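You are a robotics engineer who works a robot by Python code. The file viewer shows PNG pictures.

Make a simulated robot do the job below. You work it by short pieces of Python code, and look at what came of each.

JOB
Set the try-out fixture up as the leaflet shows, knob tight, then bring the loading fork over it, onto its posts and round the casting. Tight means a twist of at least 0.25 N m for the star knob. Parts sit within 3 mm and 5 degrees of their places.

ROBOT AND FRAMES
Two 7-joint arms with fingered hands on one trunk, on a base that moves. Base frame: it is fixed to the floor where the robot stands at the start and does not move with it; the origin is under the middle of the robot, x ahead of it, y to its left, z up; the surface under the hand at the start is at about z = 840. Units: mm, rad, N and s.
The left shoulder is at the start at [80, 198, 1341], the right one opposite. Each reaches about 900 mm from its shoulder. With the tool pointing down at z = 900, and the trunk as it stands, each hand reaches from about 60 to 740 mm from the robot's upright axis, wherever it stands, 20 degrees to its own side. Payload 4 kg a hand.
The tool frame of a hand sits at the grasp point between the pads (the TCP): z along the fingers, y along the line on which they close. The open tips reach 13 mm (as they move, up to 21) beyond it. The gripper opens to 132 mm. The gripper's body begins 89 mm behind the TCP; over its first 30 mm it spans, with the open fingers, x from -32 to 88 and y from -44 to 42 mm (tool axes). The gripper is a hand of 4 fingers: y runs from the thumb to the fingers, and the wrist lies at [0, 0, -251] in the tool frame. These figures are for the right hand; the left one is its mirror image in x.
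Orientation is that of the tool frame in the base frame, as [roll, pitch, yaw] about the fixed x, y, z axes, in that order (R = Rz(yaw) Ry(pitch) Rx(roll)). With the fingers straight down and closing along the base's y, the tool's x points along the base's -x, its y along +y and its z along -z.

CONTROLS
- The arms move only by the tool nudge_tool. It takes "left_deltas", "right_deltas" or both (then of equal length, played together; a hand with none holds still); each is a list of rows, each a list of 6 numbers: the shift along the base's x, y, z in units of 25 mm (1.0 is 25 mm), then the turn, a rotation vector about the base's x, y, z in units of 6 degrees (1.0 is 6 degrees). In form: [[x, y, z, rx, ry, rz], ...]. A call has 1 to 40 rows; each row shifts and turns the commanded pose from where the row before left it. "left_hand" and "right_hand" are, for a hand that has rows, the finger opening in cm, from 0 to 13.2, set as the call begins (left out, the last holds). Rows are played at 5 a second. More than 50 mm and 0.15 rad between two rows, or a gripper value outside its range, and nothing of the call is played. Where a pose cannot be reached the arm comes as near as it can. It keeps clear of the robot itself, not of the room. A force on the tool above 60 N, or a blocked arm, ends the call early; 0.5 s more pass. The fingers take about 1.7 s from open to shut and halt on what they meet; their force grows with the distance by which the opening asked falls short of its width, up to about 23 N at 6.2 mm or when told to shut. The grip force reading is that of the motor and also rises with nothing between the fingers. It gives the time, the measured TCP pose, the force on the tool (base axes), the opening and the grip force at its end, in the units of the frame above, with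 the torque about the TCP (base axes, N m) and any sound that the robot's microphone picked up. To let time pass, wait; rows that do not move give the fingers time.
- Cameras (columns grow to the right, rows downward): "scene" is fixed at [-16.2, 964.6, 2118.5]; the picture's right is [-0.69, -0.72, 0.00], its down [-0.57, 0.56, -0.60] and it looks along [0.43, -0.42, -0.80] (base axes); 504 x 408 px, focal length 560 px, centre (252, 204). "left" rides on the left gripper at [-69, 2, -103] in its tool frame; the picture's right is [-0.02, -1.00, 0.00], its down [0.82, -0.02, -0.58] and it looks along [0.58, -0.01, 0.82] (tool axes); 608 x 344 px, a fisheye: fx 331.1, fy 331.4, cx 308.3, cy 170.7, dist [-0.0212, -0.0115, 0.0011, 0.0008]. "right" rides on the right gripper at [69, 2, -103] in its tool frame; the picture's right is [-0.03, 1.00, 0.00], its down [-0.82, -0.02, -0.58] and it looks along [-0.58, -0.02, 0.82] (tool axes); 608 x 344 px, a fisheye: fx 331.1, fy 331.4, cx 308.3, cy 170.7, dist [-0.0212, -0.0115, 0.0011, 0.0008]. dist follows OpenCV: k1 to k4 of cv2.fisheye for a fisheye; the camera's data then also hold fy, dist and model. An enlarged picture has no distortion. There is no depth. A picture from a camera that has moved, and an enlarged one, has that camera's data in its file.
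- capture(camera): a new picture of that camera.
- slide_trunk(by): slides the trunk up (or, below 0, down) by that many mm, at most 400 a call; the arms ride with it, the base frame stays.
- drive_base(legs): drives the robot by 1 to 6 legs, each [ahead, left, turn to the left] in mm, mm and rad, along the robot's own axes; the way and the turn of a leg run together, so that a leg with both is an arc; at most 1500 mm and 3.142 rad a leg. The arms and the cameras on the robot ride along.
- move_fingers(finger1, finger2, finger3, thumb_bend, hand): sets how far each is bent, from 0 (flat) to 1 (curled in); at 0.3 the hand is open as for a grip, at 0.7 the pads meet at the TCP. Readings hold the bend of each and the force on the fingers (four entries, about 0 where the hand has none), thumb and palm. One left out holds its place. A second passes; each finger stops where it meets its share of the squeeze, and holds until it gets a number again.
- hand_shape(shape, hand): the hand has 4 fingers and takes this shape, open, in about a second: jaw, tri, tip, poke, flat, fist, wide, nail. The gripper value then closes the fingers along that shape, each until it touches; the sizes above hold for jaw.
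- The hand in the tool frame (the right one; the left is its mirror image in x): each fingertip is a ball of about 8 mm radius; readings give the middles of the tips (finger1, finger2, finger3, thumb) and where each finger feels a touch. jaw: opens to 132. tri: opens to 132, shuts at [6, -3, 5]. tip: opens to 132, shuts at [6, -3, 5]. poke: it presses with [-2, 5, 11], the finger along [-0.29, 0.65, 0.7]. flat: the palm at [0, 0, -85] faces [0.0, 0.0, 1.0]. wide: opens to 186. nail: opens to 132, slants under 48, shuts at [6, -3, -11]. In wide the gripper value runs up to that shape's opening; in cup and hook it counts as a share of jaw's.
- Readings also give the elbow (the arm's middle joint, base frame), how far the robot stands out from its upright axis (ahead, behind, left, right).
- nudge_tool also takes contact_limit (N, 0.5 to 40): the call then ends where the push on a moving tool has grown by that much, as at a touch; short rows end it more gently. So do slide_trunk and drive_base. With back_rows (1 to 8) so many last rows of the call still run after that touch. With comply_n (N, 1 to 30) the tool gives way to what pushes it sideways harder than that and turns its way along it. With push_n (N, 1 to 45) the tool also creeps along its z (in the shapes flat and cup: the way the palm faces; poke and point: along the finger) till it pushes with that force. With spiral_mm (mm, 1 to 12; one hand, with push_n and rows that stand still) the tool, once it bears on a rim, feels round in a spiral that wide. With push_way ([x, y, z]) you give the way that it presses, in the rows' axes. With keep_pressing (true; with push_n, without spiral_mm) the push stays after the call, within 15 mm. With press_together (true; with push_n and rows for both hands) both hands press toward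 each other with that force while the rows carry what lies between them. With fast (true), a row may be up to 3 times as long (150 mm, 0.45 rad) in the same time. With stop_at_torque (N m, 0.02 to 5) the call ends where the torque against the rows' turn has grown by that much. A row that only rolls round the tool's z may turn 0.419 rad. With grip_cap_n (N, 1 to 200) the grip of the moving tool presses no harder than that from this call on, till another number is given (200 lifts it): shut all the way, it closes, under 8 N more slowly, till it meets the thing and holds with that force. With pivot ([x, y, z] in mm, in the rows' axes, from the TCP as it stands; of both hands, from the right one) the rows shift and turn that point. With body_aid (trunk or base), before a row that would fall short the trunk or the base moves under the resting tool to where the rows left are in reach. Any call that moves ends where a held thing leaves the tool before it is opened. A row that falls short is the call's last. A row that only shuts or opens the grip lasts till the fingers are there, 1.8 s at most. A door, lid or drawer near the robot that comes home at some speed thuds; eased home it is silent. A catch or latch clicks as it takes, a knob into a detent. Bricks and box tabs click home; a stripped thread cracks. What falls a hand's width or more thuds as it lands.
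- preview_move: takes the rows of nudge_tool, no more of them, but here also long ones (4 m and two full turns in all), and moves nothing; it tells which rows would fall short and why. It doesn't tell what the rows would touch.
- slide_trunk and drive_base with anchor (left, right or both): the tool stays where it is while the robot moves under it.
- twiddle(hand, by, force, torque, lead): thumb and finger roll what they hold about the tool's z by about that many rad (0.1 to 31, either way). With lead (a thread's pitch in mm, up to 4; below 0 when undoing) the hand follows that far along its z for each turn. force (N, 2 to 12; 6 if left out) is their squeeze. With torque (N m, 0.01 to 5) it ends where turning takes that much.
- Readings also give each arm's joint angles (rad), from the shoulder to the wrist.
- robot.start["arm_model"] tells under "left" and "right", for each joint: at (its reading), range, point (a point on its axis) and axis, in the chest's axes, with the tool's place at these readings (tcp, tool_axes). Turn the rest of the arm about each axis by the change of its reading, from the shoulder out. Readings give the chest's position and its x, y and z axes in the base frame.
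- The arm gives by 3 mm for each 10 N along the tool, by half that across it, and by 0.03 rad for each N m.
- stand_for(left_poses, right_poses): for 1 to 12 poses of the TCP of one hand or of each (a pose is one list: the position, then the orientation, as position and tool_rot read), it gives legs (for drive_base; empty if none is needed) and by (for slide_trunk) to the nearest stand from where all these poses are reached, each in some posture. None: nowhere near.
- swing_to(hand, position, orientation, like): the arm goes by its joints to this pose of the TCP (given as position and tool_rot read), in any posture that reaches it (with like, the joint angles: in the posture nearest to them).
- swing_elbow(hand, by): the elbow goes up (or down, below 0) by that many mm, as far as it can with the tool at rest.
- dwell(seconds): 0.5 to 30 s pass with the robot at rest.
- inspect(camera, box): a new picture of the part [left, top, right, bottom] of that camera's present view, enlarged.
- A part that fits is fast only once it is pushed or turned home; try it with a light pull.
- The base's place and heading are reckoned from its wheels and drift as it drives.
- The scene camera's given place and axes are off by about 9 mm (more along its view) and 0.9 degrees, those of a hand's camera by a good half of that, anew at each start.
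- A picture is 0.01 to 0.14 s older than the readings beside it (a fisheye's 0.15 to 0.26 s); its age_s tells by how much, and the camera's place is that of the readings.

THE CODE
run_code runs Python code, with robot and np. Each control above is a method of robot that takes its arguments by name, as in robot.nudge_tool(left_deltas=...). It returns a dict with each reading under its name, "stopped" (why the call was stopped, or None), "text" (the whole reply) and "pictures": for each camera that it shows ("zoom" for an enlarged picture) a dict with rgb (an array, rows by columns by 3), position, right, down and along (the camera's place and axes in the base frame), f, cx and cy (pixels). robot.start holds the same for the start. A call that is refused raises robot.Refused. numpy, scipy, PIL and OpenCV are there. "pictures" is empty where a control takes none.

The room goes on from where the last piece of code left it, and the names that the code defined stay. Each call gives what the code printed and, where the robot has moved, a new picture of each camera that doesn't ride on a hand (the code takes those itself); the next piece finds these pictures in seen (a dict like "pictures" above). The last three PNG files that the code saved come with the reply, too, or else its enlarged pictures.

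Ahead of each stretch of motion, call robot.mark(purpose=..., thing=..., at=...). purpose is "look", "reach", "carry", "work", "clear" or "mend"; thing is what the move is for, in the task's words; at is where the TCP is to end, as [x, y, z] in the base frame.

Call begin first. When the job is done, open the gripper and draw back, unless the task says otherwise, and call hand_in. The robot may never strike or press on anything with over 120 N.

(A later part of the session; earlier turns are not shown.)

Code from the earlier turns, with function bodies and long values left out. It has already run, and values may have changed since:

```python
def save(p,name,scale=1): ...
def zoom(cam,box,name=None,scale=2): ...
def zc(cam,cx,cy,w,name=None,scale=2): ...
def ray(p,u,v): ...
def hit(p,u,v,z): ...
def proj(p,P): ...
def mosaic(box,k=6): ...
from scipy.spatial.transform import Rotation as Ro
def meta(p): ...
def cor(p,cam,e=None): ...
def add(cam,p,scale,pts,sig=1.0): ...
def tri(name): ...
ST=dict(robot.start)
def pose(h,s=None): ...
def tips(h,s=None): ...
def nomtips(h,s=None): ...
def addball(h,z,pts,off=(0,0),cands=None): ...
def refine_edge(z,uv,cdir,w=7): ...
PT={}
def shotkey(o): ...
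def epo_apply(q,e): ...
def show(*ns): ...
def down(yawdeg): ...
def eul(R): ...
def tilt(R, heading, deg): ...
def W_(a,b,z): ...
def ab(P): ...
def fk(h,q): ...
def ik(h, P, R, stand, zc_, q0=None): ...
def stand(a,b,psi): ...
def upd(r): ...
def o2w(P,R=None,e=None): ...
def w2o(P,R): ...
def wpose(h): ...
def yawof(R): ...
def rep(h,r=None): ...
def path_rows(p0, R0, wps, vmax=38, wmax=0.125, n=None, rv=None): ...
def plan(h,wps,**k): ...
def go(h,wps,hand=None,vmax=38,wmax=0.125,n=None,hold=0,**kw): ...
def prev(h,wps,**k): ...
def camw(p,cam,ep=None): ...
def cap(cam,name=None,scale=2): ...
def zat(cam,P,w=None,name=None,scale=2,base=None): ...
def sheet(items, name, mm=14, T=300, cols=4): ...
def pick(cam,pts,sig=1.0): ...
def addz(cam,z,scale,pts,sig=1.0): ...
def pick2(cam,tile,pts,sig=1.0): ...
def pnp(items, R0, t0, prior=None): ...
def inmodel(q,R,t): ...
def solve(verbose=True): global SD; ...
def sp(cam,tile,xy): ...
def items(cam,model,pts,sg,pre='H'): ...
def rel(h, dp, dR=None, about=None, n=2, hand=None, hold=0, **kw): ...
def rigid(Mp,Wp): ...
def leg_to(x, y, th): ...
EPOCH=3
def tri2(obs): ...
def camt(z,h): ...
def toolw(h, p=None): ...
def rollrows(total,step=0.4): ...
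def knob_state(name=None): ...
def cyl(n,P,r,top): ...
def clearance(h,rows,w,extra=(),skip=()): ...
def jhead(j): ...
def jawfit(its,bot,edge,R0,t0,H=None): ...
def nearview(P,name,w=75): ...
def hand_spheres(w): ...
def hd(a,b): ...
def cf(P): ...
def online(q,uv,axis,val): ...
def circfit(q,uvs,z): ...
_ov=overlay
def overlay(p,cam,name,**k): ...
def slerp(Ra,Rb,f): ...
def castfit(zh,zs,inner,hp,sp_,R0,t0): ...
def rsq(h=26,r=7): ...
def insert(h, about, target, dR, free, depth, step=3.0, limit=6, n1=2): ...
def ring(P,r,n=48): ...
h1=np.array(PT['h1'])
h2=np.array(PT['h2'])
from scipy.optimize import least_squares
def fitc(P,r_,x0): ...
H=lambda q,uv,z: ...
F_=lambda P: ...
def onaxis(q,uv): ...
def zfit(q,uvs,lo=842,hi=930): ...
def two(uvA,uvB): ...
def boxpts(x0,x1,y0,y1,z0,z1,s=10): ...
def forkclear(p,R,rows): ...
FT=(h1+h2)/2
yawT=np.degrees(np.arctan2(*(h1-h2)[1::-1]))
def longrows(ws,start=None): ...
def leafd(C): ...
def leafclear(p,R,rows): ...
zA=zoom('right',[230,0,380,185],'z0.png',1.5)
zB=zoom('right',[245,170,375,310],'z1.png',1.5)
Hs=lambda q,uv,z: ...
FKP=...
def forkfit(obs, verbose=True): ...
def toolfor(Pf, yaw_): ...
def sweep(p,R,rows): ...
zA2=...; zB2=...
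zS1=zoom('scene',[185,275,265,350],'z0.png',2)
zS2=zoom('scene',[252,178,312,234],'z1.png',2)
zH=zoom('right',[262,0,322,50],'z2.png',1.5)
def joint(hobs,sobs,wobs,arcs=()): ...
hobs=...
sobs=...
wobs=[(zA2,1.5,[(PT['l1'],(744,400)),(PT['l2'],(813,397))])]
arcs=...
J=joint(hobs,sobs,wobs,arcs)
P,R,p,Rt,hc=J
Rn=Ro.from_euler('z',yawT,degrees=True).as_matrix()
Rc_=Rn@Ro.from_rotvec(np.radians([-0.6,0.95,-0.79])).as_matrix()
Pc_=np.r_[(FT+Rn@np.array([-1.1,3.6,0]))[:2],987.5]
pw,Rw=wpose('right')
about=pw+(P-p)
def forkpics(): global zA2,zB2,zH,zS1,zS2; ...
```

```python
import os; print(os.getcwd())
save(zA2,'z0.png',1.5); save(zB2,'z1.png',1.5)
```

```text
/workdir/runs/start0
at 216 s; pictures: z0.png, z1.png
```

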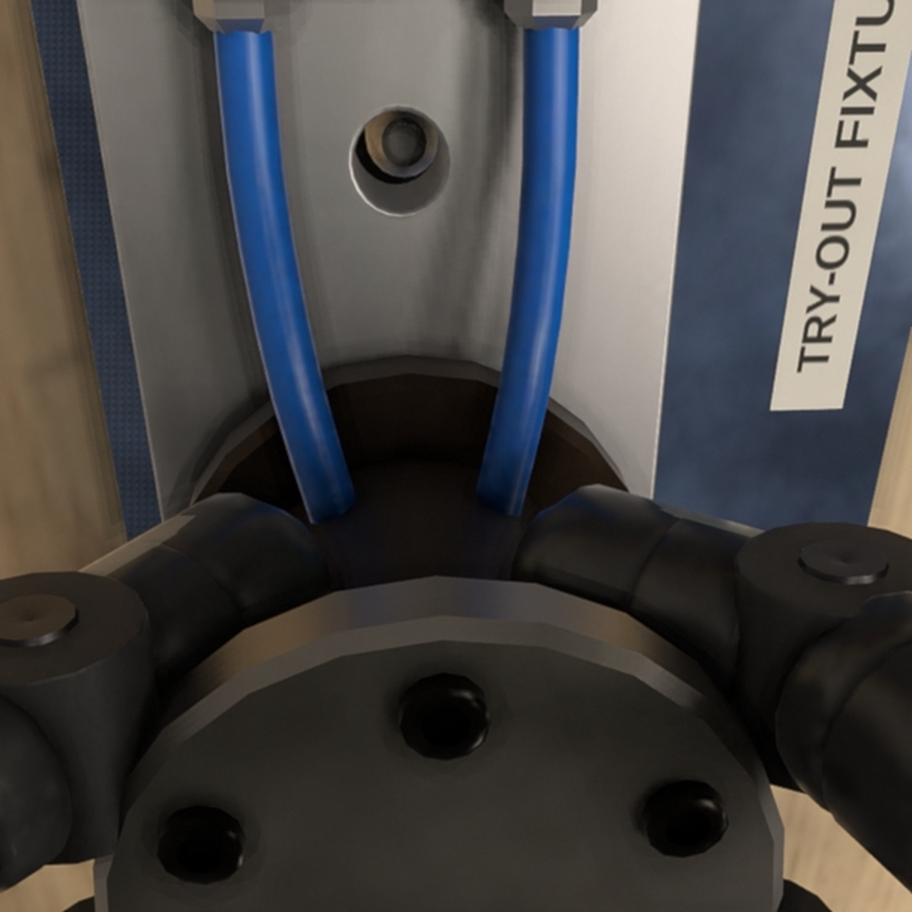

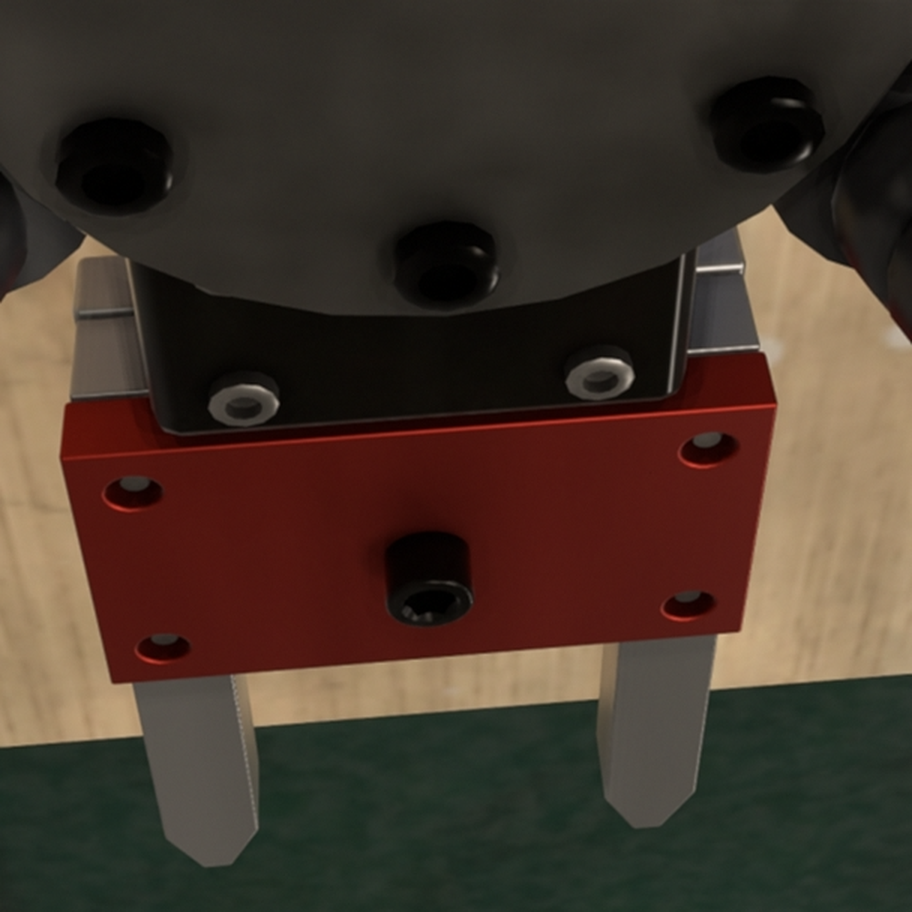

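```python
hobs=[(zA2,1.5,dict(hole=(399.5,160.5),s0=(444,715),s1=(686,818),s5=(201,844))),(zB2,1.5,dict(s2=(767,125),s3=(446,265),s4=(114,167),ra=(61,458),rb=(776,404),rc=(741,631),rd=(111,683),ba=(243,404),bb=(600,378),ta=(218,866),tb=(645,828)))]
sobs=[(zS1,2,dict(ra=(381,120),rb=(715,261),rc=(615,454),rd=(274,305),ta=(145,618),tb=(430,748),ba=(490,106),bb=(650,173))),(zS2,2,dict(na=(215,359),nb=(629,513),nc=(517,721),tna=(406,124),tnb=(736,243),nbb=(381,715)))]
wobs=[(zA2,1.5,[(PT['l1'],(771,411)),(PT['l2'],(844,409)),]),(zH,1.5,[(np.r_[h2[:2],969.6],(459,366))])]
J=joint(hobs,sobs,[]); J=joint(hobs,[],wobs); J=joint(hobs,sobs,wobs)
P,R,p,Rt,hc=J
for h_ in (h1,h2): print('pin in fork',(R.T@(np.r_[h_[:2],969.6]-P)).round(2))
c=camw(zS2,'scene'); bc=circfit(c,[(u/2,v/2) for u,v in [(389,340),(410,284),(460,247),(520,236),(585,254),(630,294),(610,412),(530,437),(450,420),(405,385)]],976.5); print('barrel',bc,(R.T@(bc[0]-P)).round(2),(Rn.T@(bc[0]-FT)).round(2))
```

```text
fork [490.9  489.65 977.73] off (along,across) [-0.37  0.48] rot deg [-0.19 -0.32  0.17] sd [0.4  0.37 0.85] [0.17 0.09 0.04] rms 0.79 max 2.2
tool [ 489.6  490.3 1025.9] read [ 491.2  490.  1025.1] fork in tool [ 2.93 -4.11 47.92]
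fork [492.68 488.87 976.26] off (along,across) [-1.74 -0.89] rot deg [-0.25 -0.41  0.24] sd [0.25 0.26 0.93] [0.17 0.14 0.14] rms 0.37 max 0.9
tool [ 491.4  489.4 1024.4] read [ 491.2  490.  1025.1] fork in tool [ 2.92 -4.1  47.93]
fork [492.02 488.83 975.58] off (along,across) [-1.54 -0.26] rot deg [-0.23 -0.21  0.15] sd [0.12 0.12 0.26] [0.14 0.06 0.04] rms 0.97 max 2.9
tool [ 490.7  489.6 1023.7] read [ 491.2  490.  1025.1] fork in tool [ 2.96 -3.92 47.91]
pin in fork [46.54  0.16 -6.15]
pin in fork [-43.5    0.4   -5.82]
barrel (array([561.13704392, 305.96550567, 976.5       ]), np.float64(22.029884220437754), np.float64(0.3491518591769456)) [-195.48    1.14    1.64] [-197.03    0.37  116.82]
at 216 s; pictures: none, as the robot has not moved
```

```python
Rc_=Rn@Ro.from_rotvec(np.radians([-0.23,-0.27,0.17])).as_matrix(); Pc_=np.r_[(FT+Rn@np.array([-1.6,-0.65,0]))[:2],975.8]
pw,Rw=wpose('right'); about=pw+(P-p)
tgt=about[:2]+(FT[:2]-Pc_[:2])
rr=prev('right',[(pw+[0,0,-30],Rw)])
if 'every row' in rr['text']:
    r=insert('right',about,tgt,Rn@Rc_.T,free=2.5,depth=25,step=2.5,limit=10,n1=2)
    print(ST['right_fingertips'],ST['right_finger forces'])
    forkpics()
```

```text
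2 rows: every row is in reach
right fingertips at the last pose, as now bent (base frame): [[468.0, 478.0, 990.0], [457.0, 512.0, 992.0], [480.0, 522.0, 990.0], [498.0, 490.0, 990.0]]
right t 219.2 stopped stopped in row 12 (right hand): the force on the tool changed by as much as was asked; the commanded pose now lies on the row's line, as far along as the tool got pos [ 491.1  491.4 1006.8] yaw 112.43 z-axis [-4.41  0.1 ] F [-0.9, -3.2, -15.9] T [0.01, 0.08, 0.01] w 21.7 gf 23.0 q [-0.13  0.65  0.42  0.65  2.48  2.13  0.4 ] trunk 1430.5
   > right joints allow a turn about the tool's z of: [2.618, -3.491]
   > stopped in row 12 (right hand): the force on the tool changed by as much as was asked; the commanded pose now lies on the row's line, as far along as the tool got
[[18.6, 14.7, 4.9], [-18.4, 11.4, 3.5], [-18.3, -13.3, 4.3], [18.5, -17.5, 2.3]] [30.3, 26.7, 26.0, 0.0, 25.6, 0.0]
at 219 s; pictures: scene, z0.png, z1.png, z2.png
```

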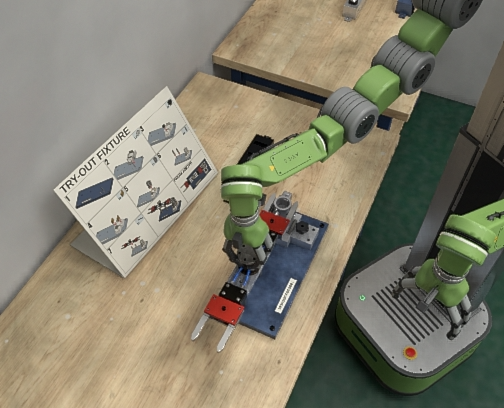

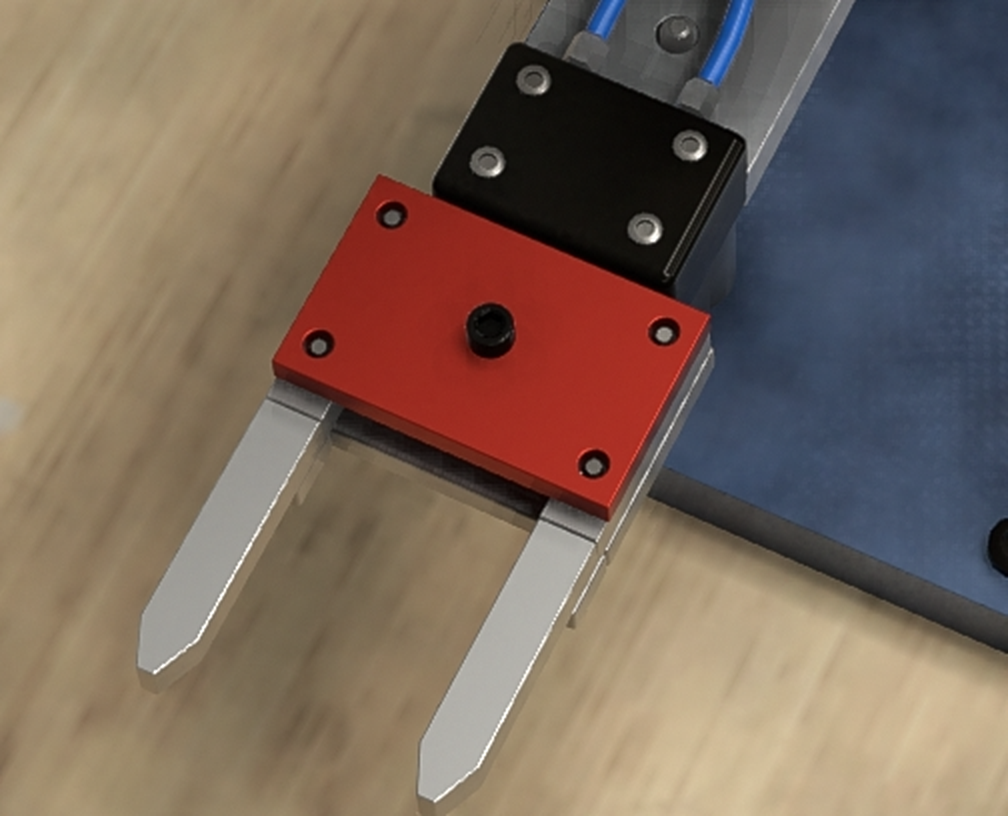

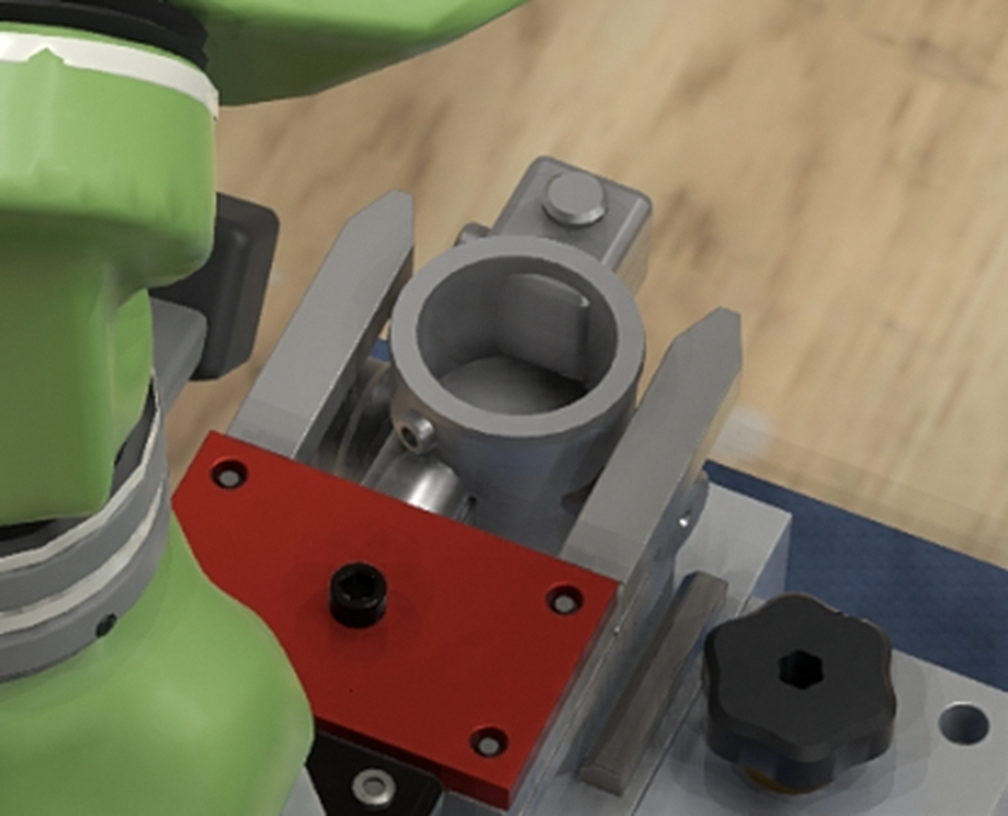

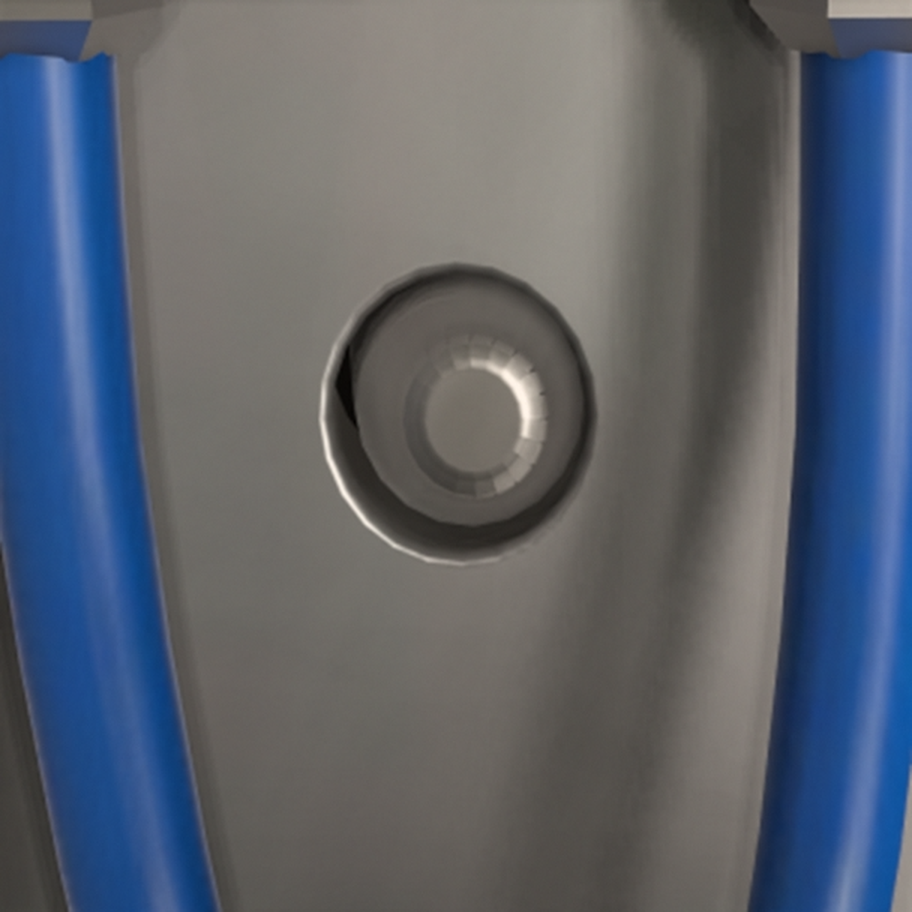

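```python
sobs=[(zS1,2,dict(ra=(379,174),rb=(709,315),rc=(608,506),rd=(273,359),ta=(145,671),tb=(425,799),ba=(487,161),bb=(645,229))),(zS2,2,dict(na=(210,430),nb=(617,582),nc=(508,792),tna=(402,192),tnb=(729,310),nbb=(373,787)))]
def scenefit(sobs,pin=True):
    def f(x):
        R=Rn@Ro.from_rotvec(x[3:]).as_matrix(); o=[(x[:2]-FT[:2])/0.3] if pin else []
        for z,s,dd in sobs:
            c=camw(z,'scene')
            for n,uv in dd.items(): o.append((proj(c,x[:3]+R@np.array(FKP[n]))-np.array(uv)/s)*560/z['f']/0.15)
        return np.concatenate(o)
    s=least_squares(f,np.r_[FT[:2],955,0,0,0]); print('fork',s.x[:3].round(2),(Rn.T@(s.x[:3]-FT))[:2].round(2),np.degrees(s.x[3:]).round(2),np.sqrt((s.fun**2).mean()).round(2))
scenefit(sobs); scenefit(sobs,False)
```

```text
fork [491.41 490.47 956.62] [ 0.21 -0.28] [ 0.09  0.56 -0.1 ] 1.22
fork [490.56 491.38 958.7 ] [1.37 0.19] [-0.03  0.36 -0.05] 1.22
at 219 s; pictures: none, as the robot has not moved
```

```python
r=upd(robot.nudge_tool(right_deltas=[[0,0,-1.5/25,0,0,0]]*4+[[0]*6]*2)); rep('right',r)
print(ST['right_fingertips'],ST['right_finger forces'],ST.get('right_mean force'))
forkpics()
```

```text
right t 220.5 stopped None pos [ 491.1  491.3 1006.4] yaw 112.38 z-axis [-4.5   0.32] F [1.6, -4.1, -5.3] T [-0.05, 0.04, -0.02] w 21.7 gf 22.7 q [-0.13  0.66  0.4   0.65  2.49  2.12  0.41] trunk 1431.1
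   > right joints allow a turn about the tool's z of: [2.618, -3.491]
[[18.6, 14.7, 4.9], [-18.4, 11.4, 3.5], [-18.0, -13.6, 3.8], [18.5, -17.5, 2.3]] [32.5, 26.0, 26.1, 0.1, 25.0, 0.0] [0.69, -3.97, -6.14]
at 221 s; pictures: scene, z0.png, z1.png, z2.png
```

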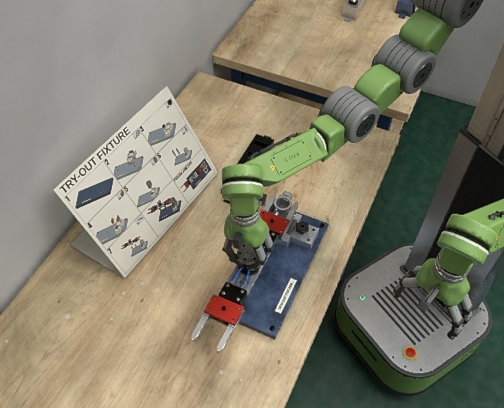

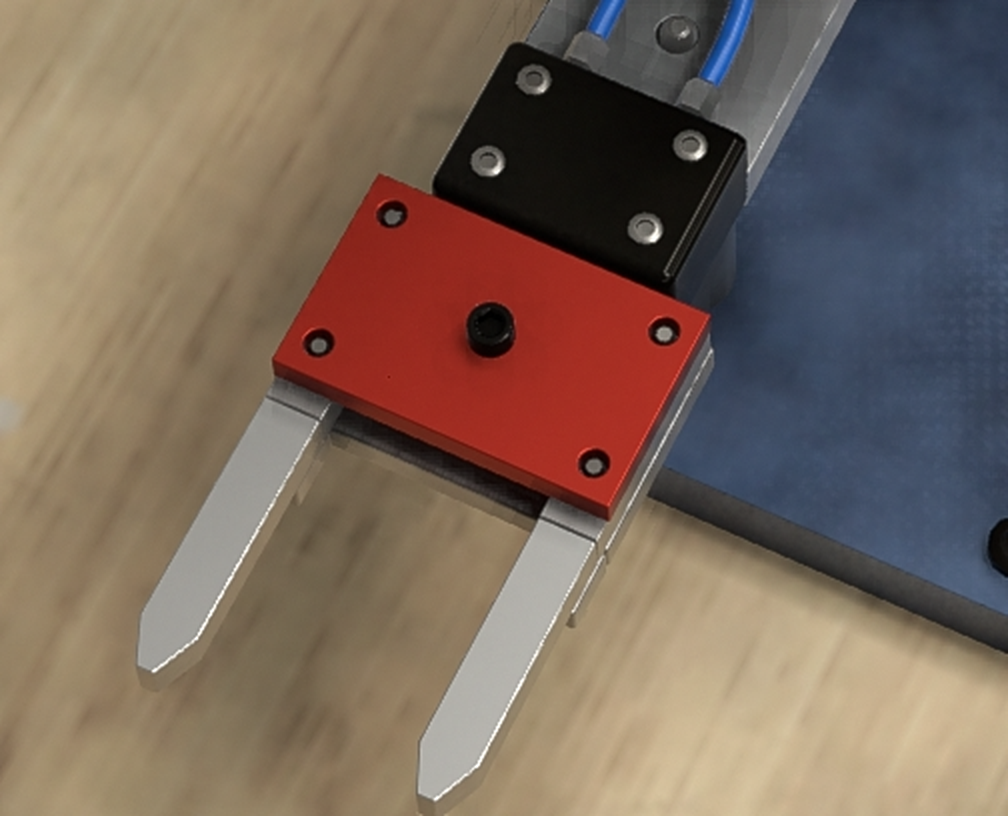

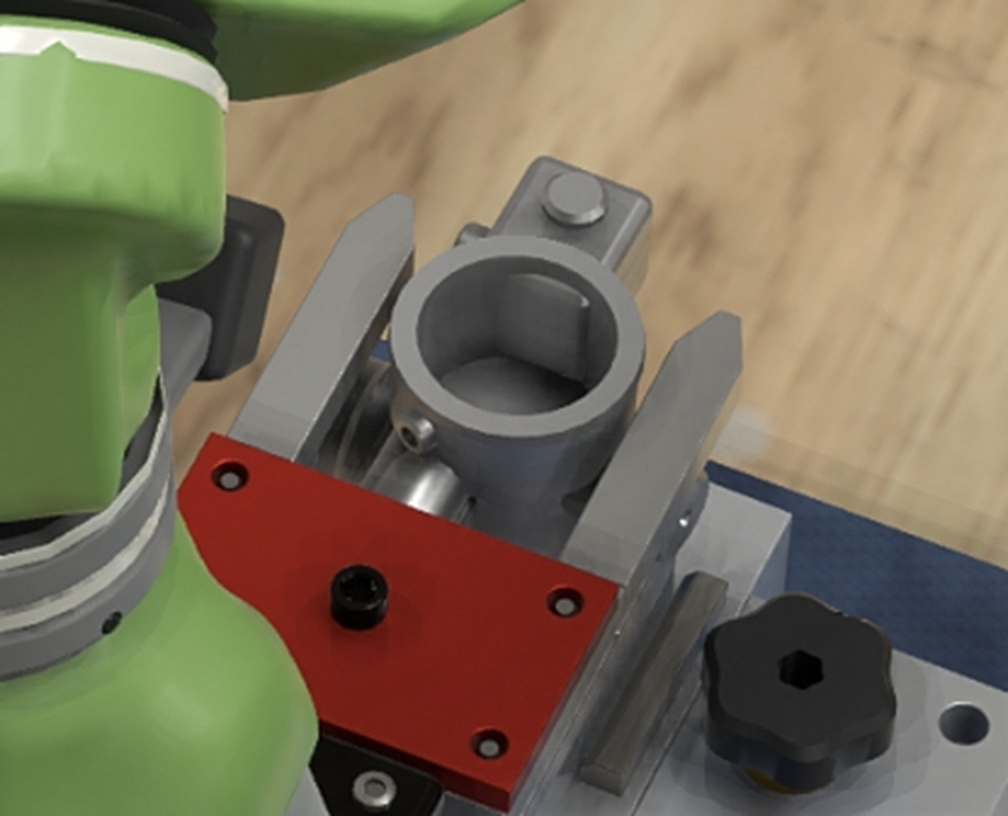

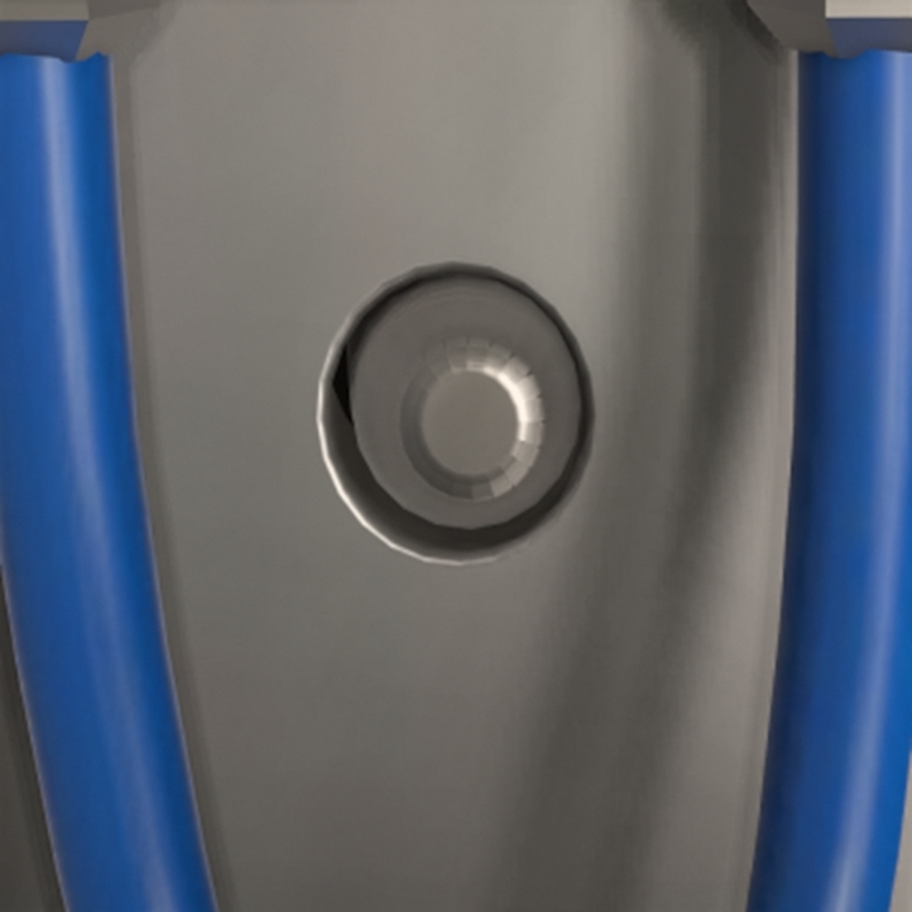

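```python
pw,Rw=wpose('right')
ENDP=W_(560,60,1115)
back=[(pw+[0,0,25],Rw),(pw+[0,0,60],down(112)),(W_(610,215,1105),down(110)),(ENDP,down(106))]
robot.mark(purpose='clear',thing='loading fork',at=w2o(ENDP,Rw)[0].tolist())
r=upd(robot.nudge_tool(right_deltas=[[0]*6],right_hand=8.0)); rep('right',r)
print(ST['right_fingertips'],ST['right_finger forces'])
forkpics()
rr=prev('right',back)
```

```text
right t 223.9 stopped None pos [ 490.5  491.1 1009.2] yaw 112.49 z-axis [-4.36  0.12] F [0.5, 0.1, 0.4] T [0.01, 0.0, -0.02] w 79.1 gf 0.0 q [-0.13  0.65  0.42  0.66  2.48  2.14  0.39] trunk 1431.0
   > right joints allow a turn about the tool's z of: [2.618, -3.491]
[[18.2, 47.8, 5.0], [-17.4, 46.5, 5.3], [-18.1, -48.0, 5.7], [17.7, -47.9, 5.5]] [0.0, 0.0, 0.0, 0.0, 0.1, 0.0]
11 rows: right hand would fall short: row 10, 11 (row 10: joint 3, 6 at its end (1 is at the shoulder); short by 8.0 mm and 0.0 rad; no clear posture reaches the last pose from here; it does with the base -71.0 mm ahead and 71.0 to the left; it does with the tool turned by [0.07, -0.244, 0.0] rad about the base axes; with body_aid the robot looks for a place from which the rows are in reach)
right fingertips at the last pose, as now bent (base frame): [[451.0, 236.0, 1102.0], [441.0, 270.0, 1102.0], [532.0, 299.0, 1102.0], [542.0, 264.0, 1101.0]]
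at 224 s; pictures: scene, z0.png, z1.png, z2.png
```

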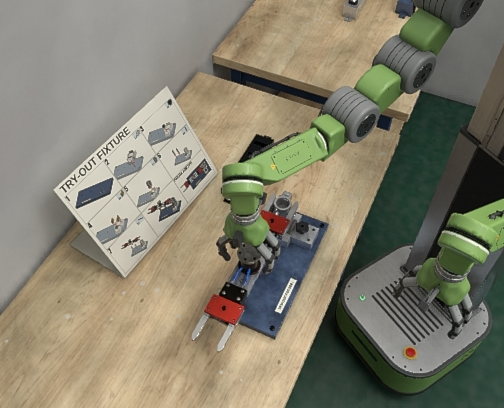

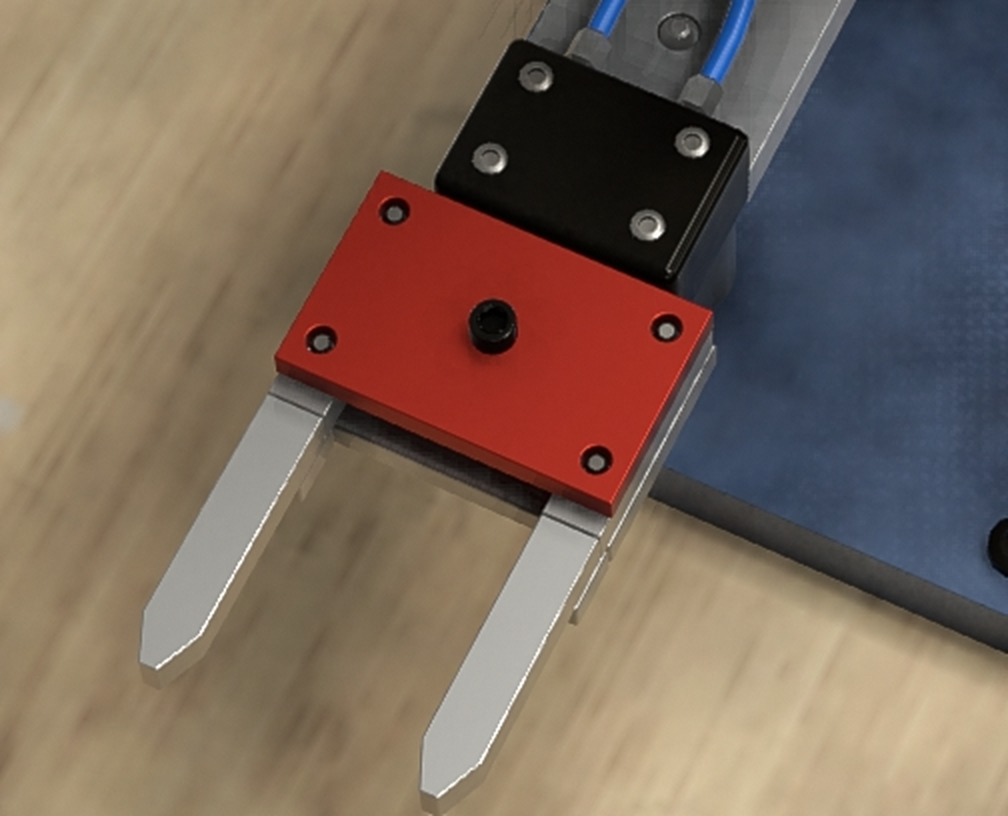

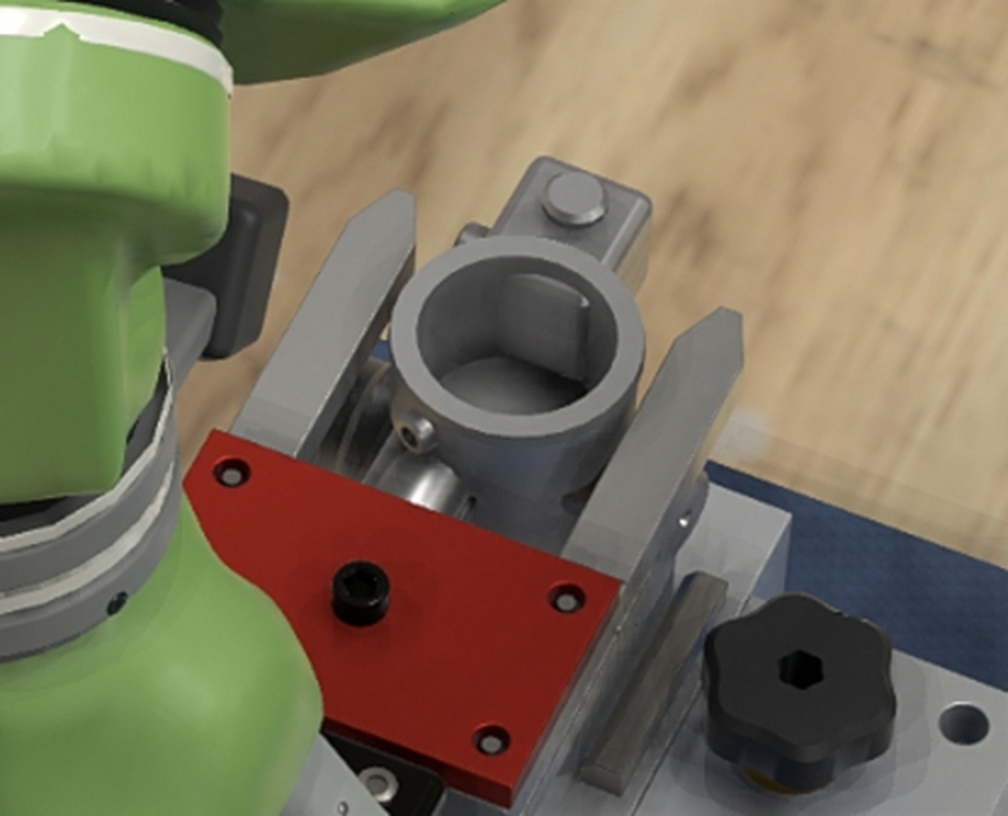

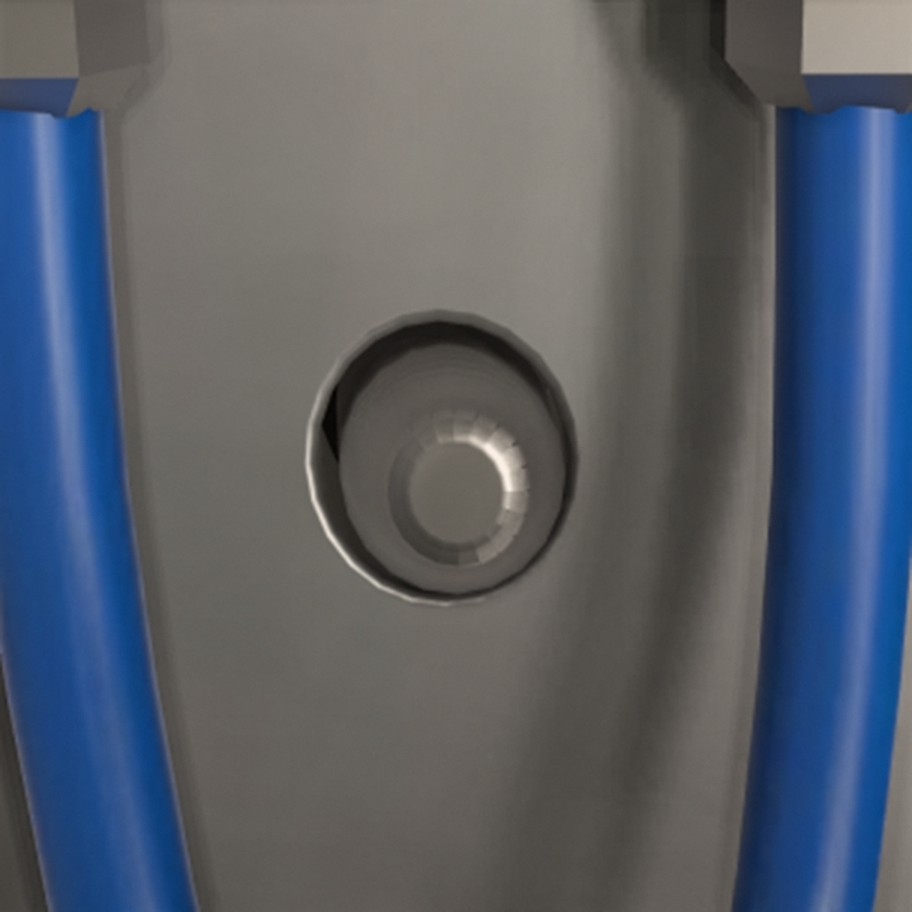

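```python
pw,Rw=wpose('right')
ENDP=W_(745,-10,1085)
back=[(pw+[0,0,25],Rw),(pw+[0,0,55],Rw),(W_(660,215,1090),down(112)),(ENDP,down(112))]
cyl('flange',FT,28,1028)
print(clearance('right',plan('right',back),7.9,skip=('post1','post2','post1pin','post2pin')))
rr=prev('right',back)
if 'every row' in rr['text']:
    robot.mark(purpose='clear',thing='loading fork',at=w2o(ENDP,Rw)[0].tolist())
    go('right',back)
    cap('right','z0.png')
    zE=zoom('scene',[170,175,340,355],'z1.png',2); zE['ep']=EPOCH
```

```text
{'flange': (-8.7, 0)}
12 rows: every row is in reach
right fingertips at the last pose, as now bent (base frame): [[652.0, 238.0, 1071.0], [639.0, 271.0, 1072.0], [726.0, 309.0, 1071.0], [740.0, 276.0, 1071.0]]
right t 227.5 stopped None pos [ 698.5  258.3 1077.5] yaw 111.91 z-axis [-0.08 -0.03] F [-0.4, 0.0, 0.7] T [0.0, -0.02, 0.0] w 79.1 gf 0.0 q [ 0.39 -0.33  1.49  0.83  2.06  2.62 -0.47] trunk 1433.8
   > right joints allow a turn about the tool's z of: [3.665, -2.618]
at 227 s; pictures: scene, z0.png, z1.png
```

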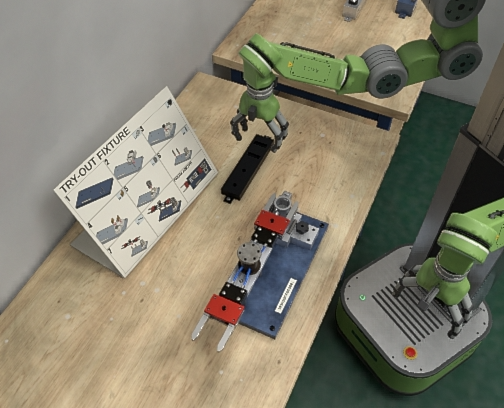

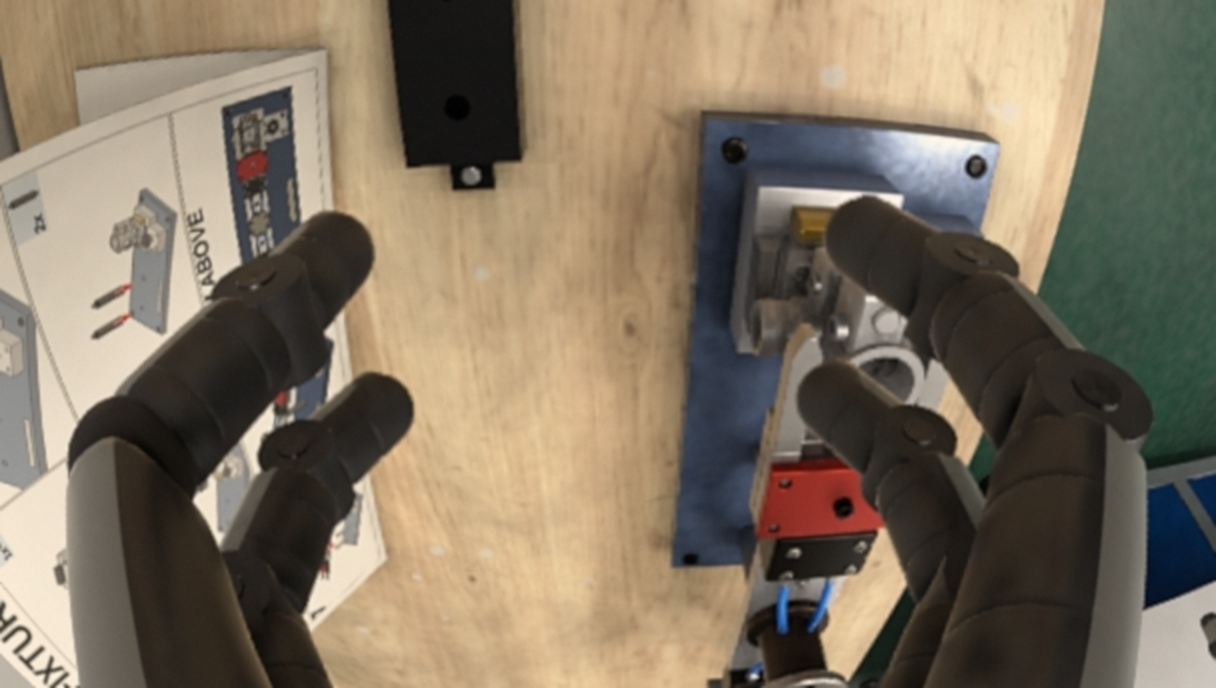

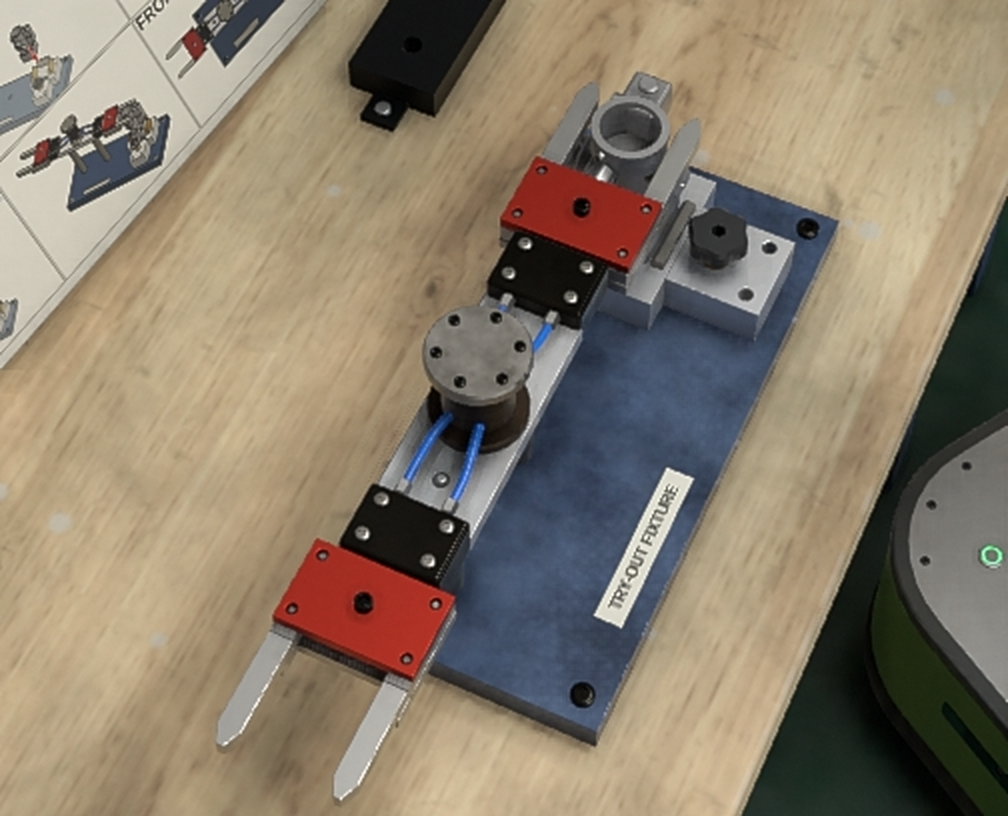

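```python
old1,old2=zS1,zS2
n1=zoom('scene',[185,278,265,353]); n1['ep']=EPOCH
n2=zoom('scene',[252,180,312,236],'z1.png',2); n2['ep']=EPOCH
import cv2
for a,b,box in ((old1,n1,(60,20,370,405)),(old2,n2,(170,70,460,400))):
    g=lambda z:cv2.cvtColor(np.asarray(z['rgb']).astype(np.uint8),cv2.COLOR_RGB2GRAY).astype(np.float32)[box[1]:box[3],box[0]:box[2]]
    print('shift px',cv2.phaseCorrelate(g(a),g(b)))
zF=zoom('right',[350,215,460,344],'z0.png',1.5); zF['ep']=EPOCH
zG=zoom('scene',[228,262,262,296],'z2.png',2); zG['ep']=EPOCH
```

```text
shift px ((0.016003524507937072, -0.01791431175257685), 0.9085469257831573)
shift px ((-0.016795595096880334, -0.019787446645381124), 0.868633501900567)
at 227 s; pictures: z1.png, z0.png, z2.png
```

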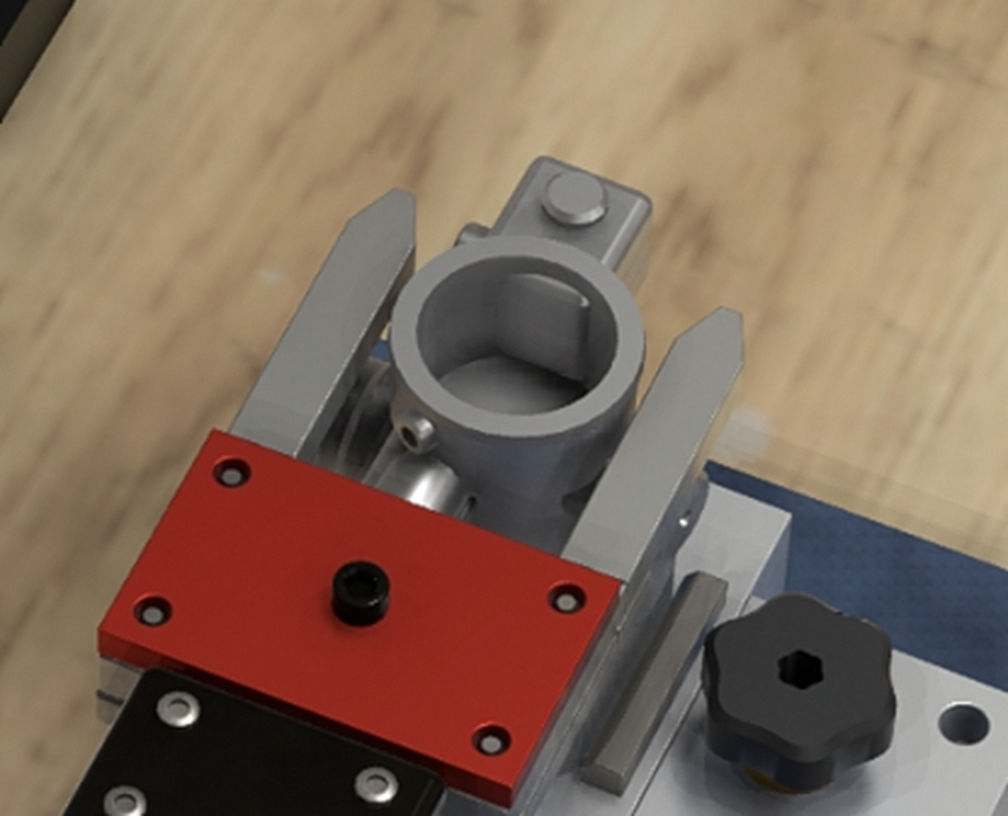

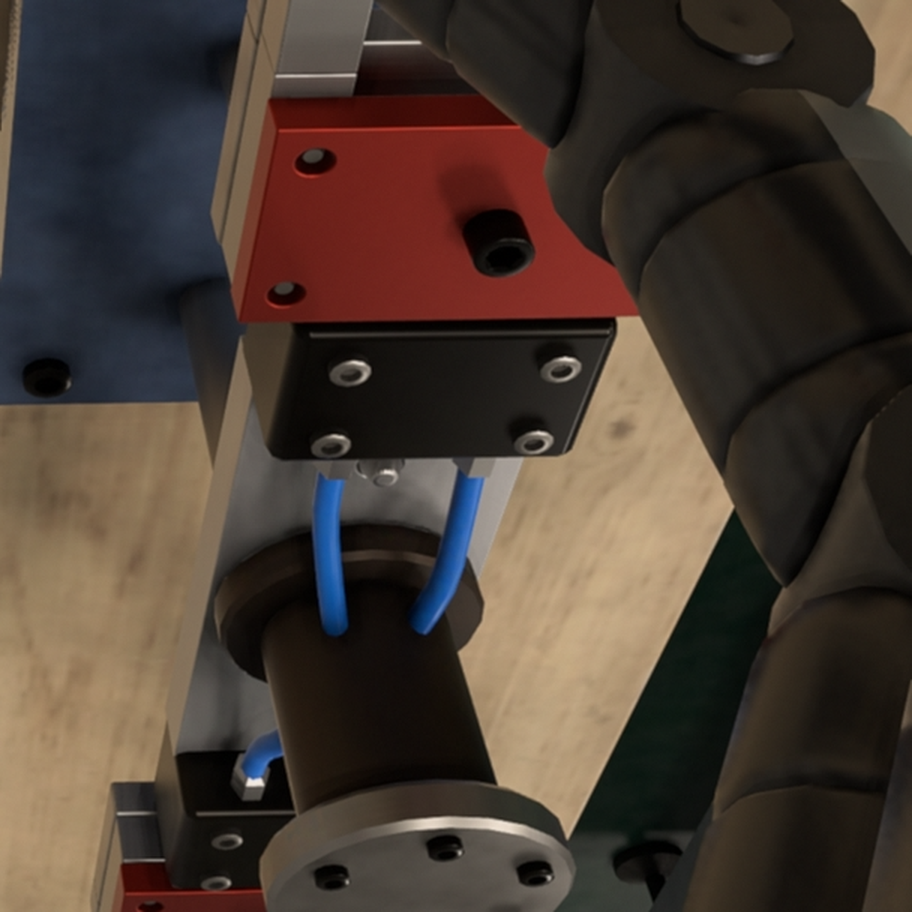

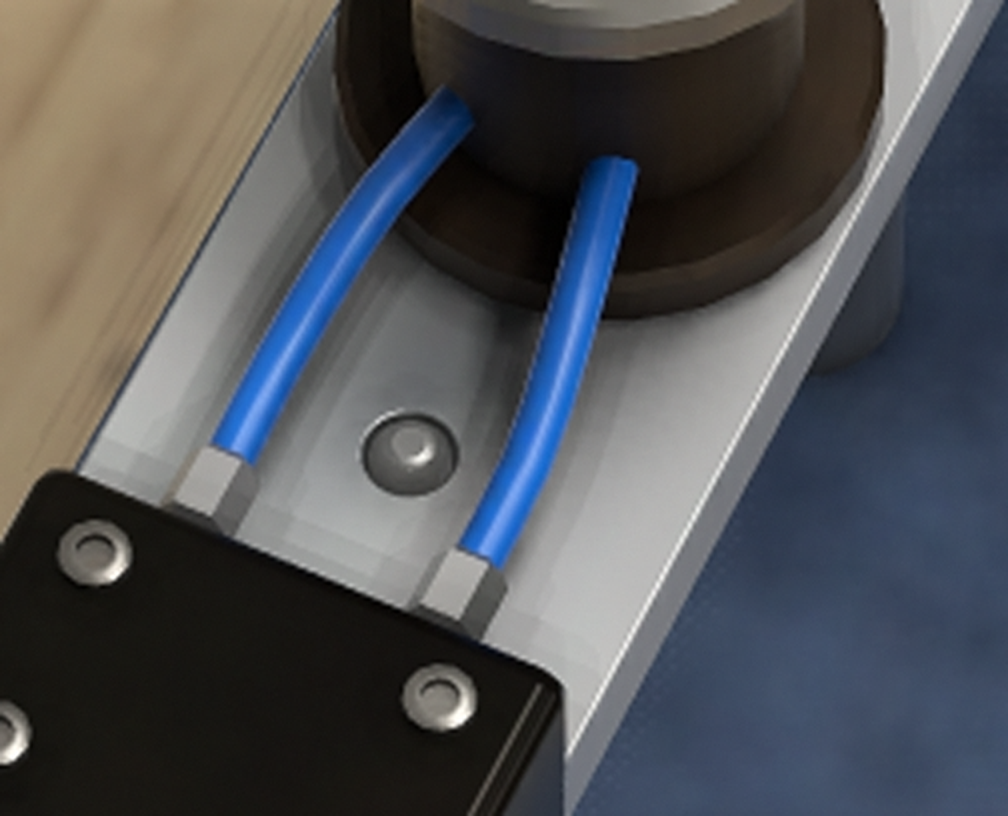

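Request:
hand_in()

```text
Handed in.
```

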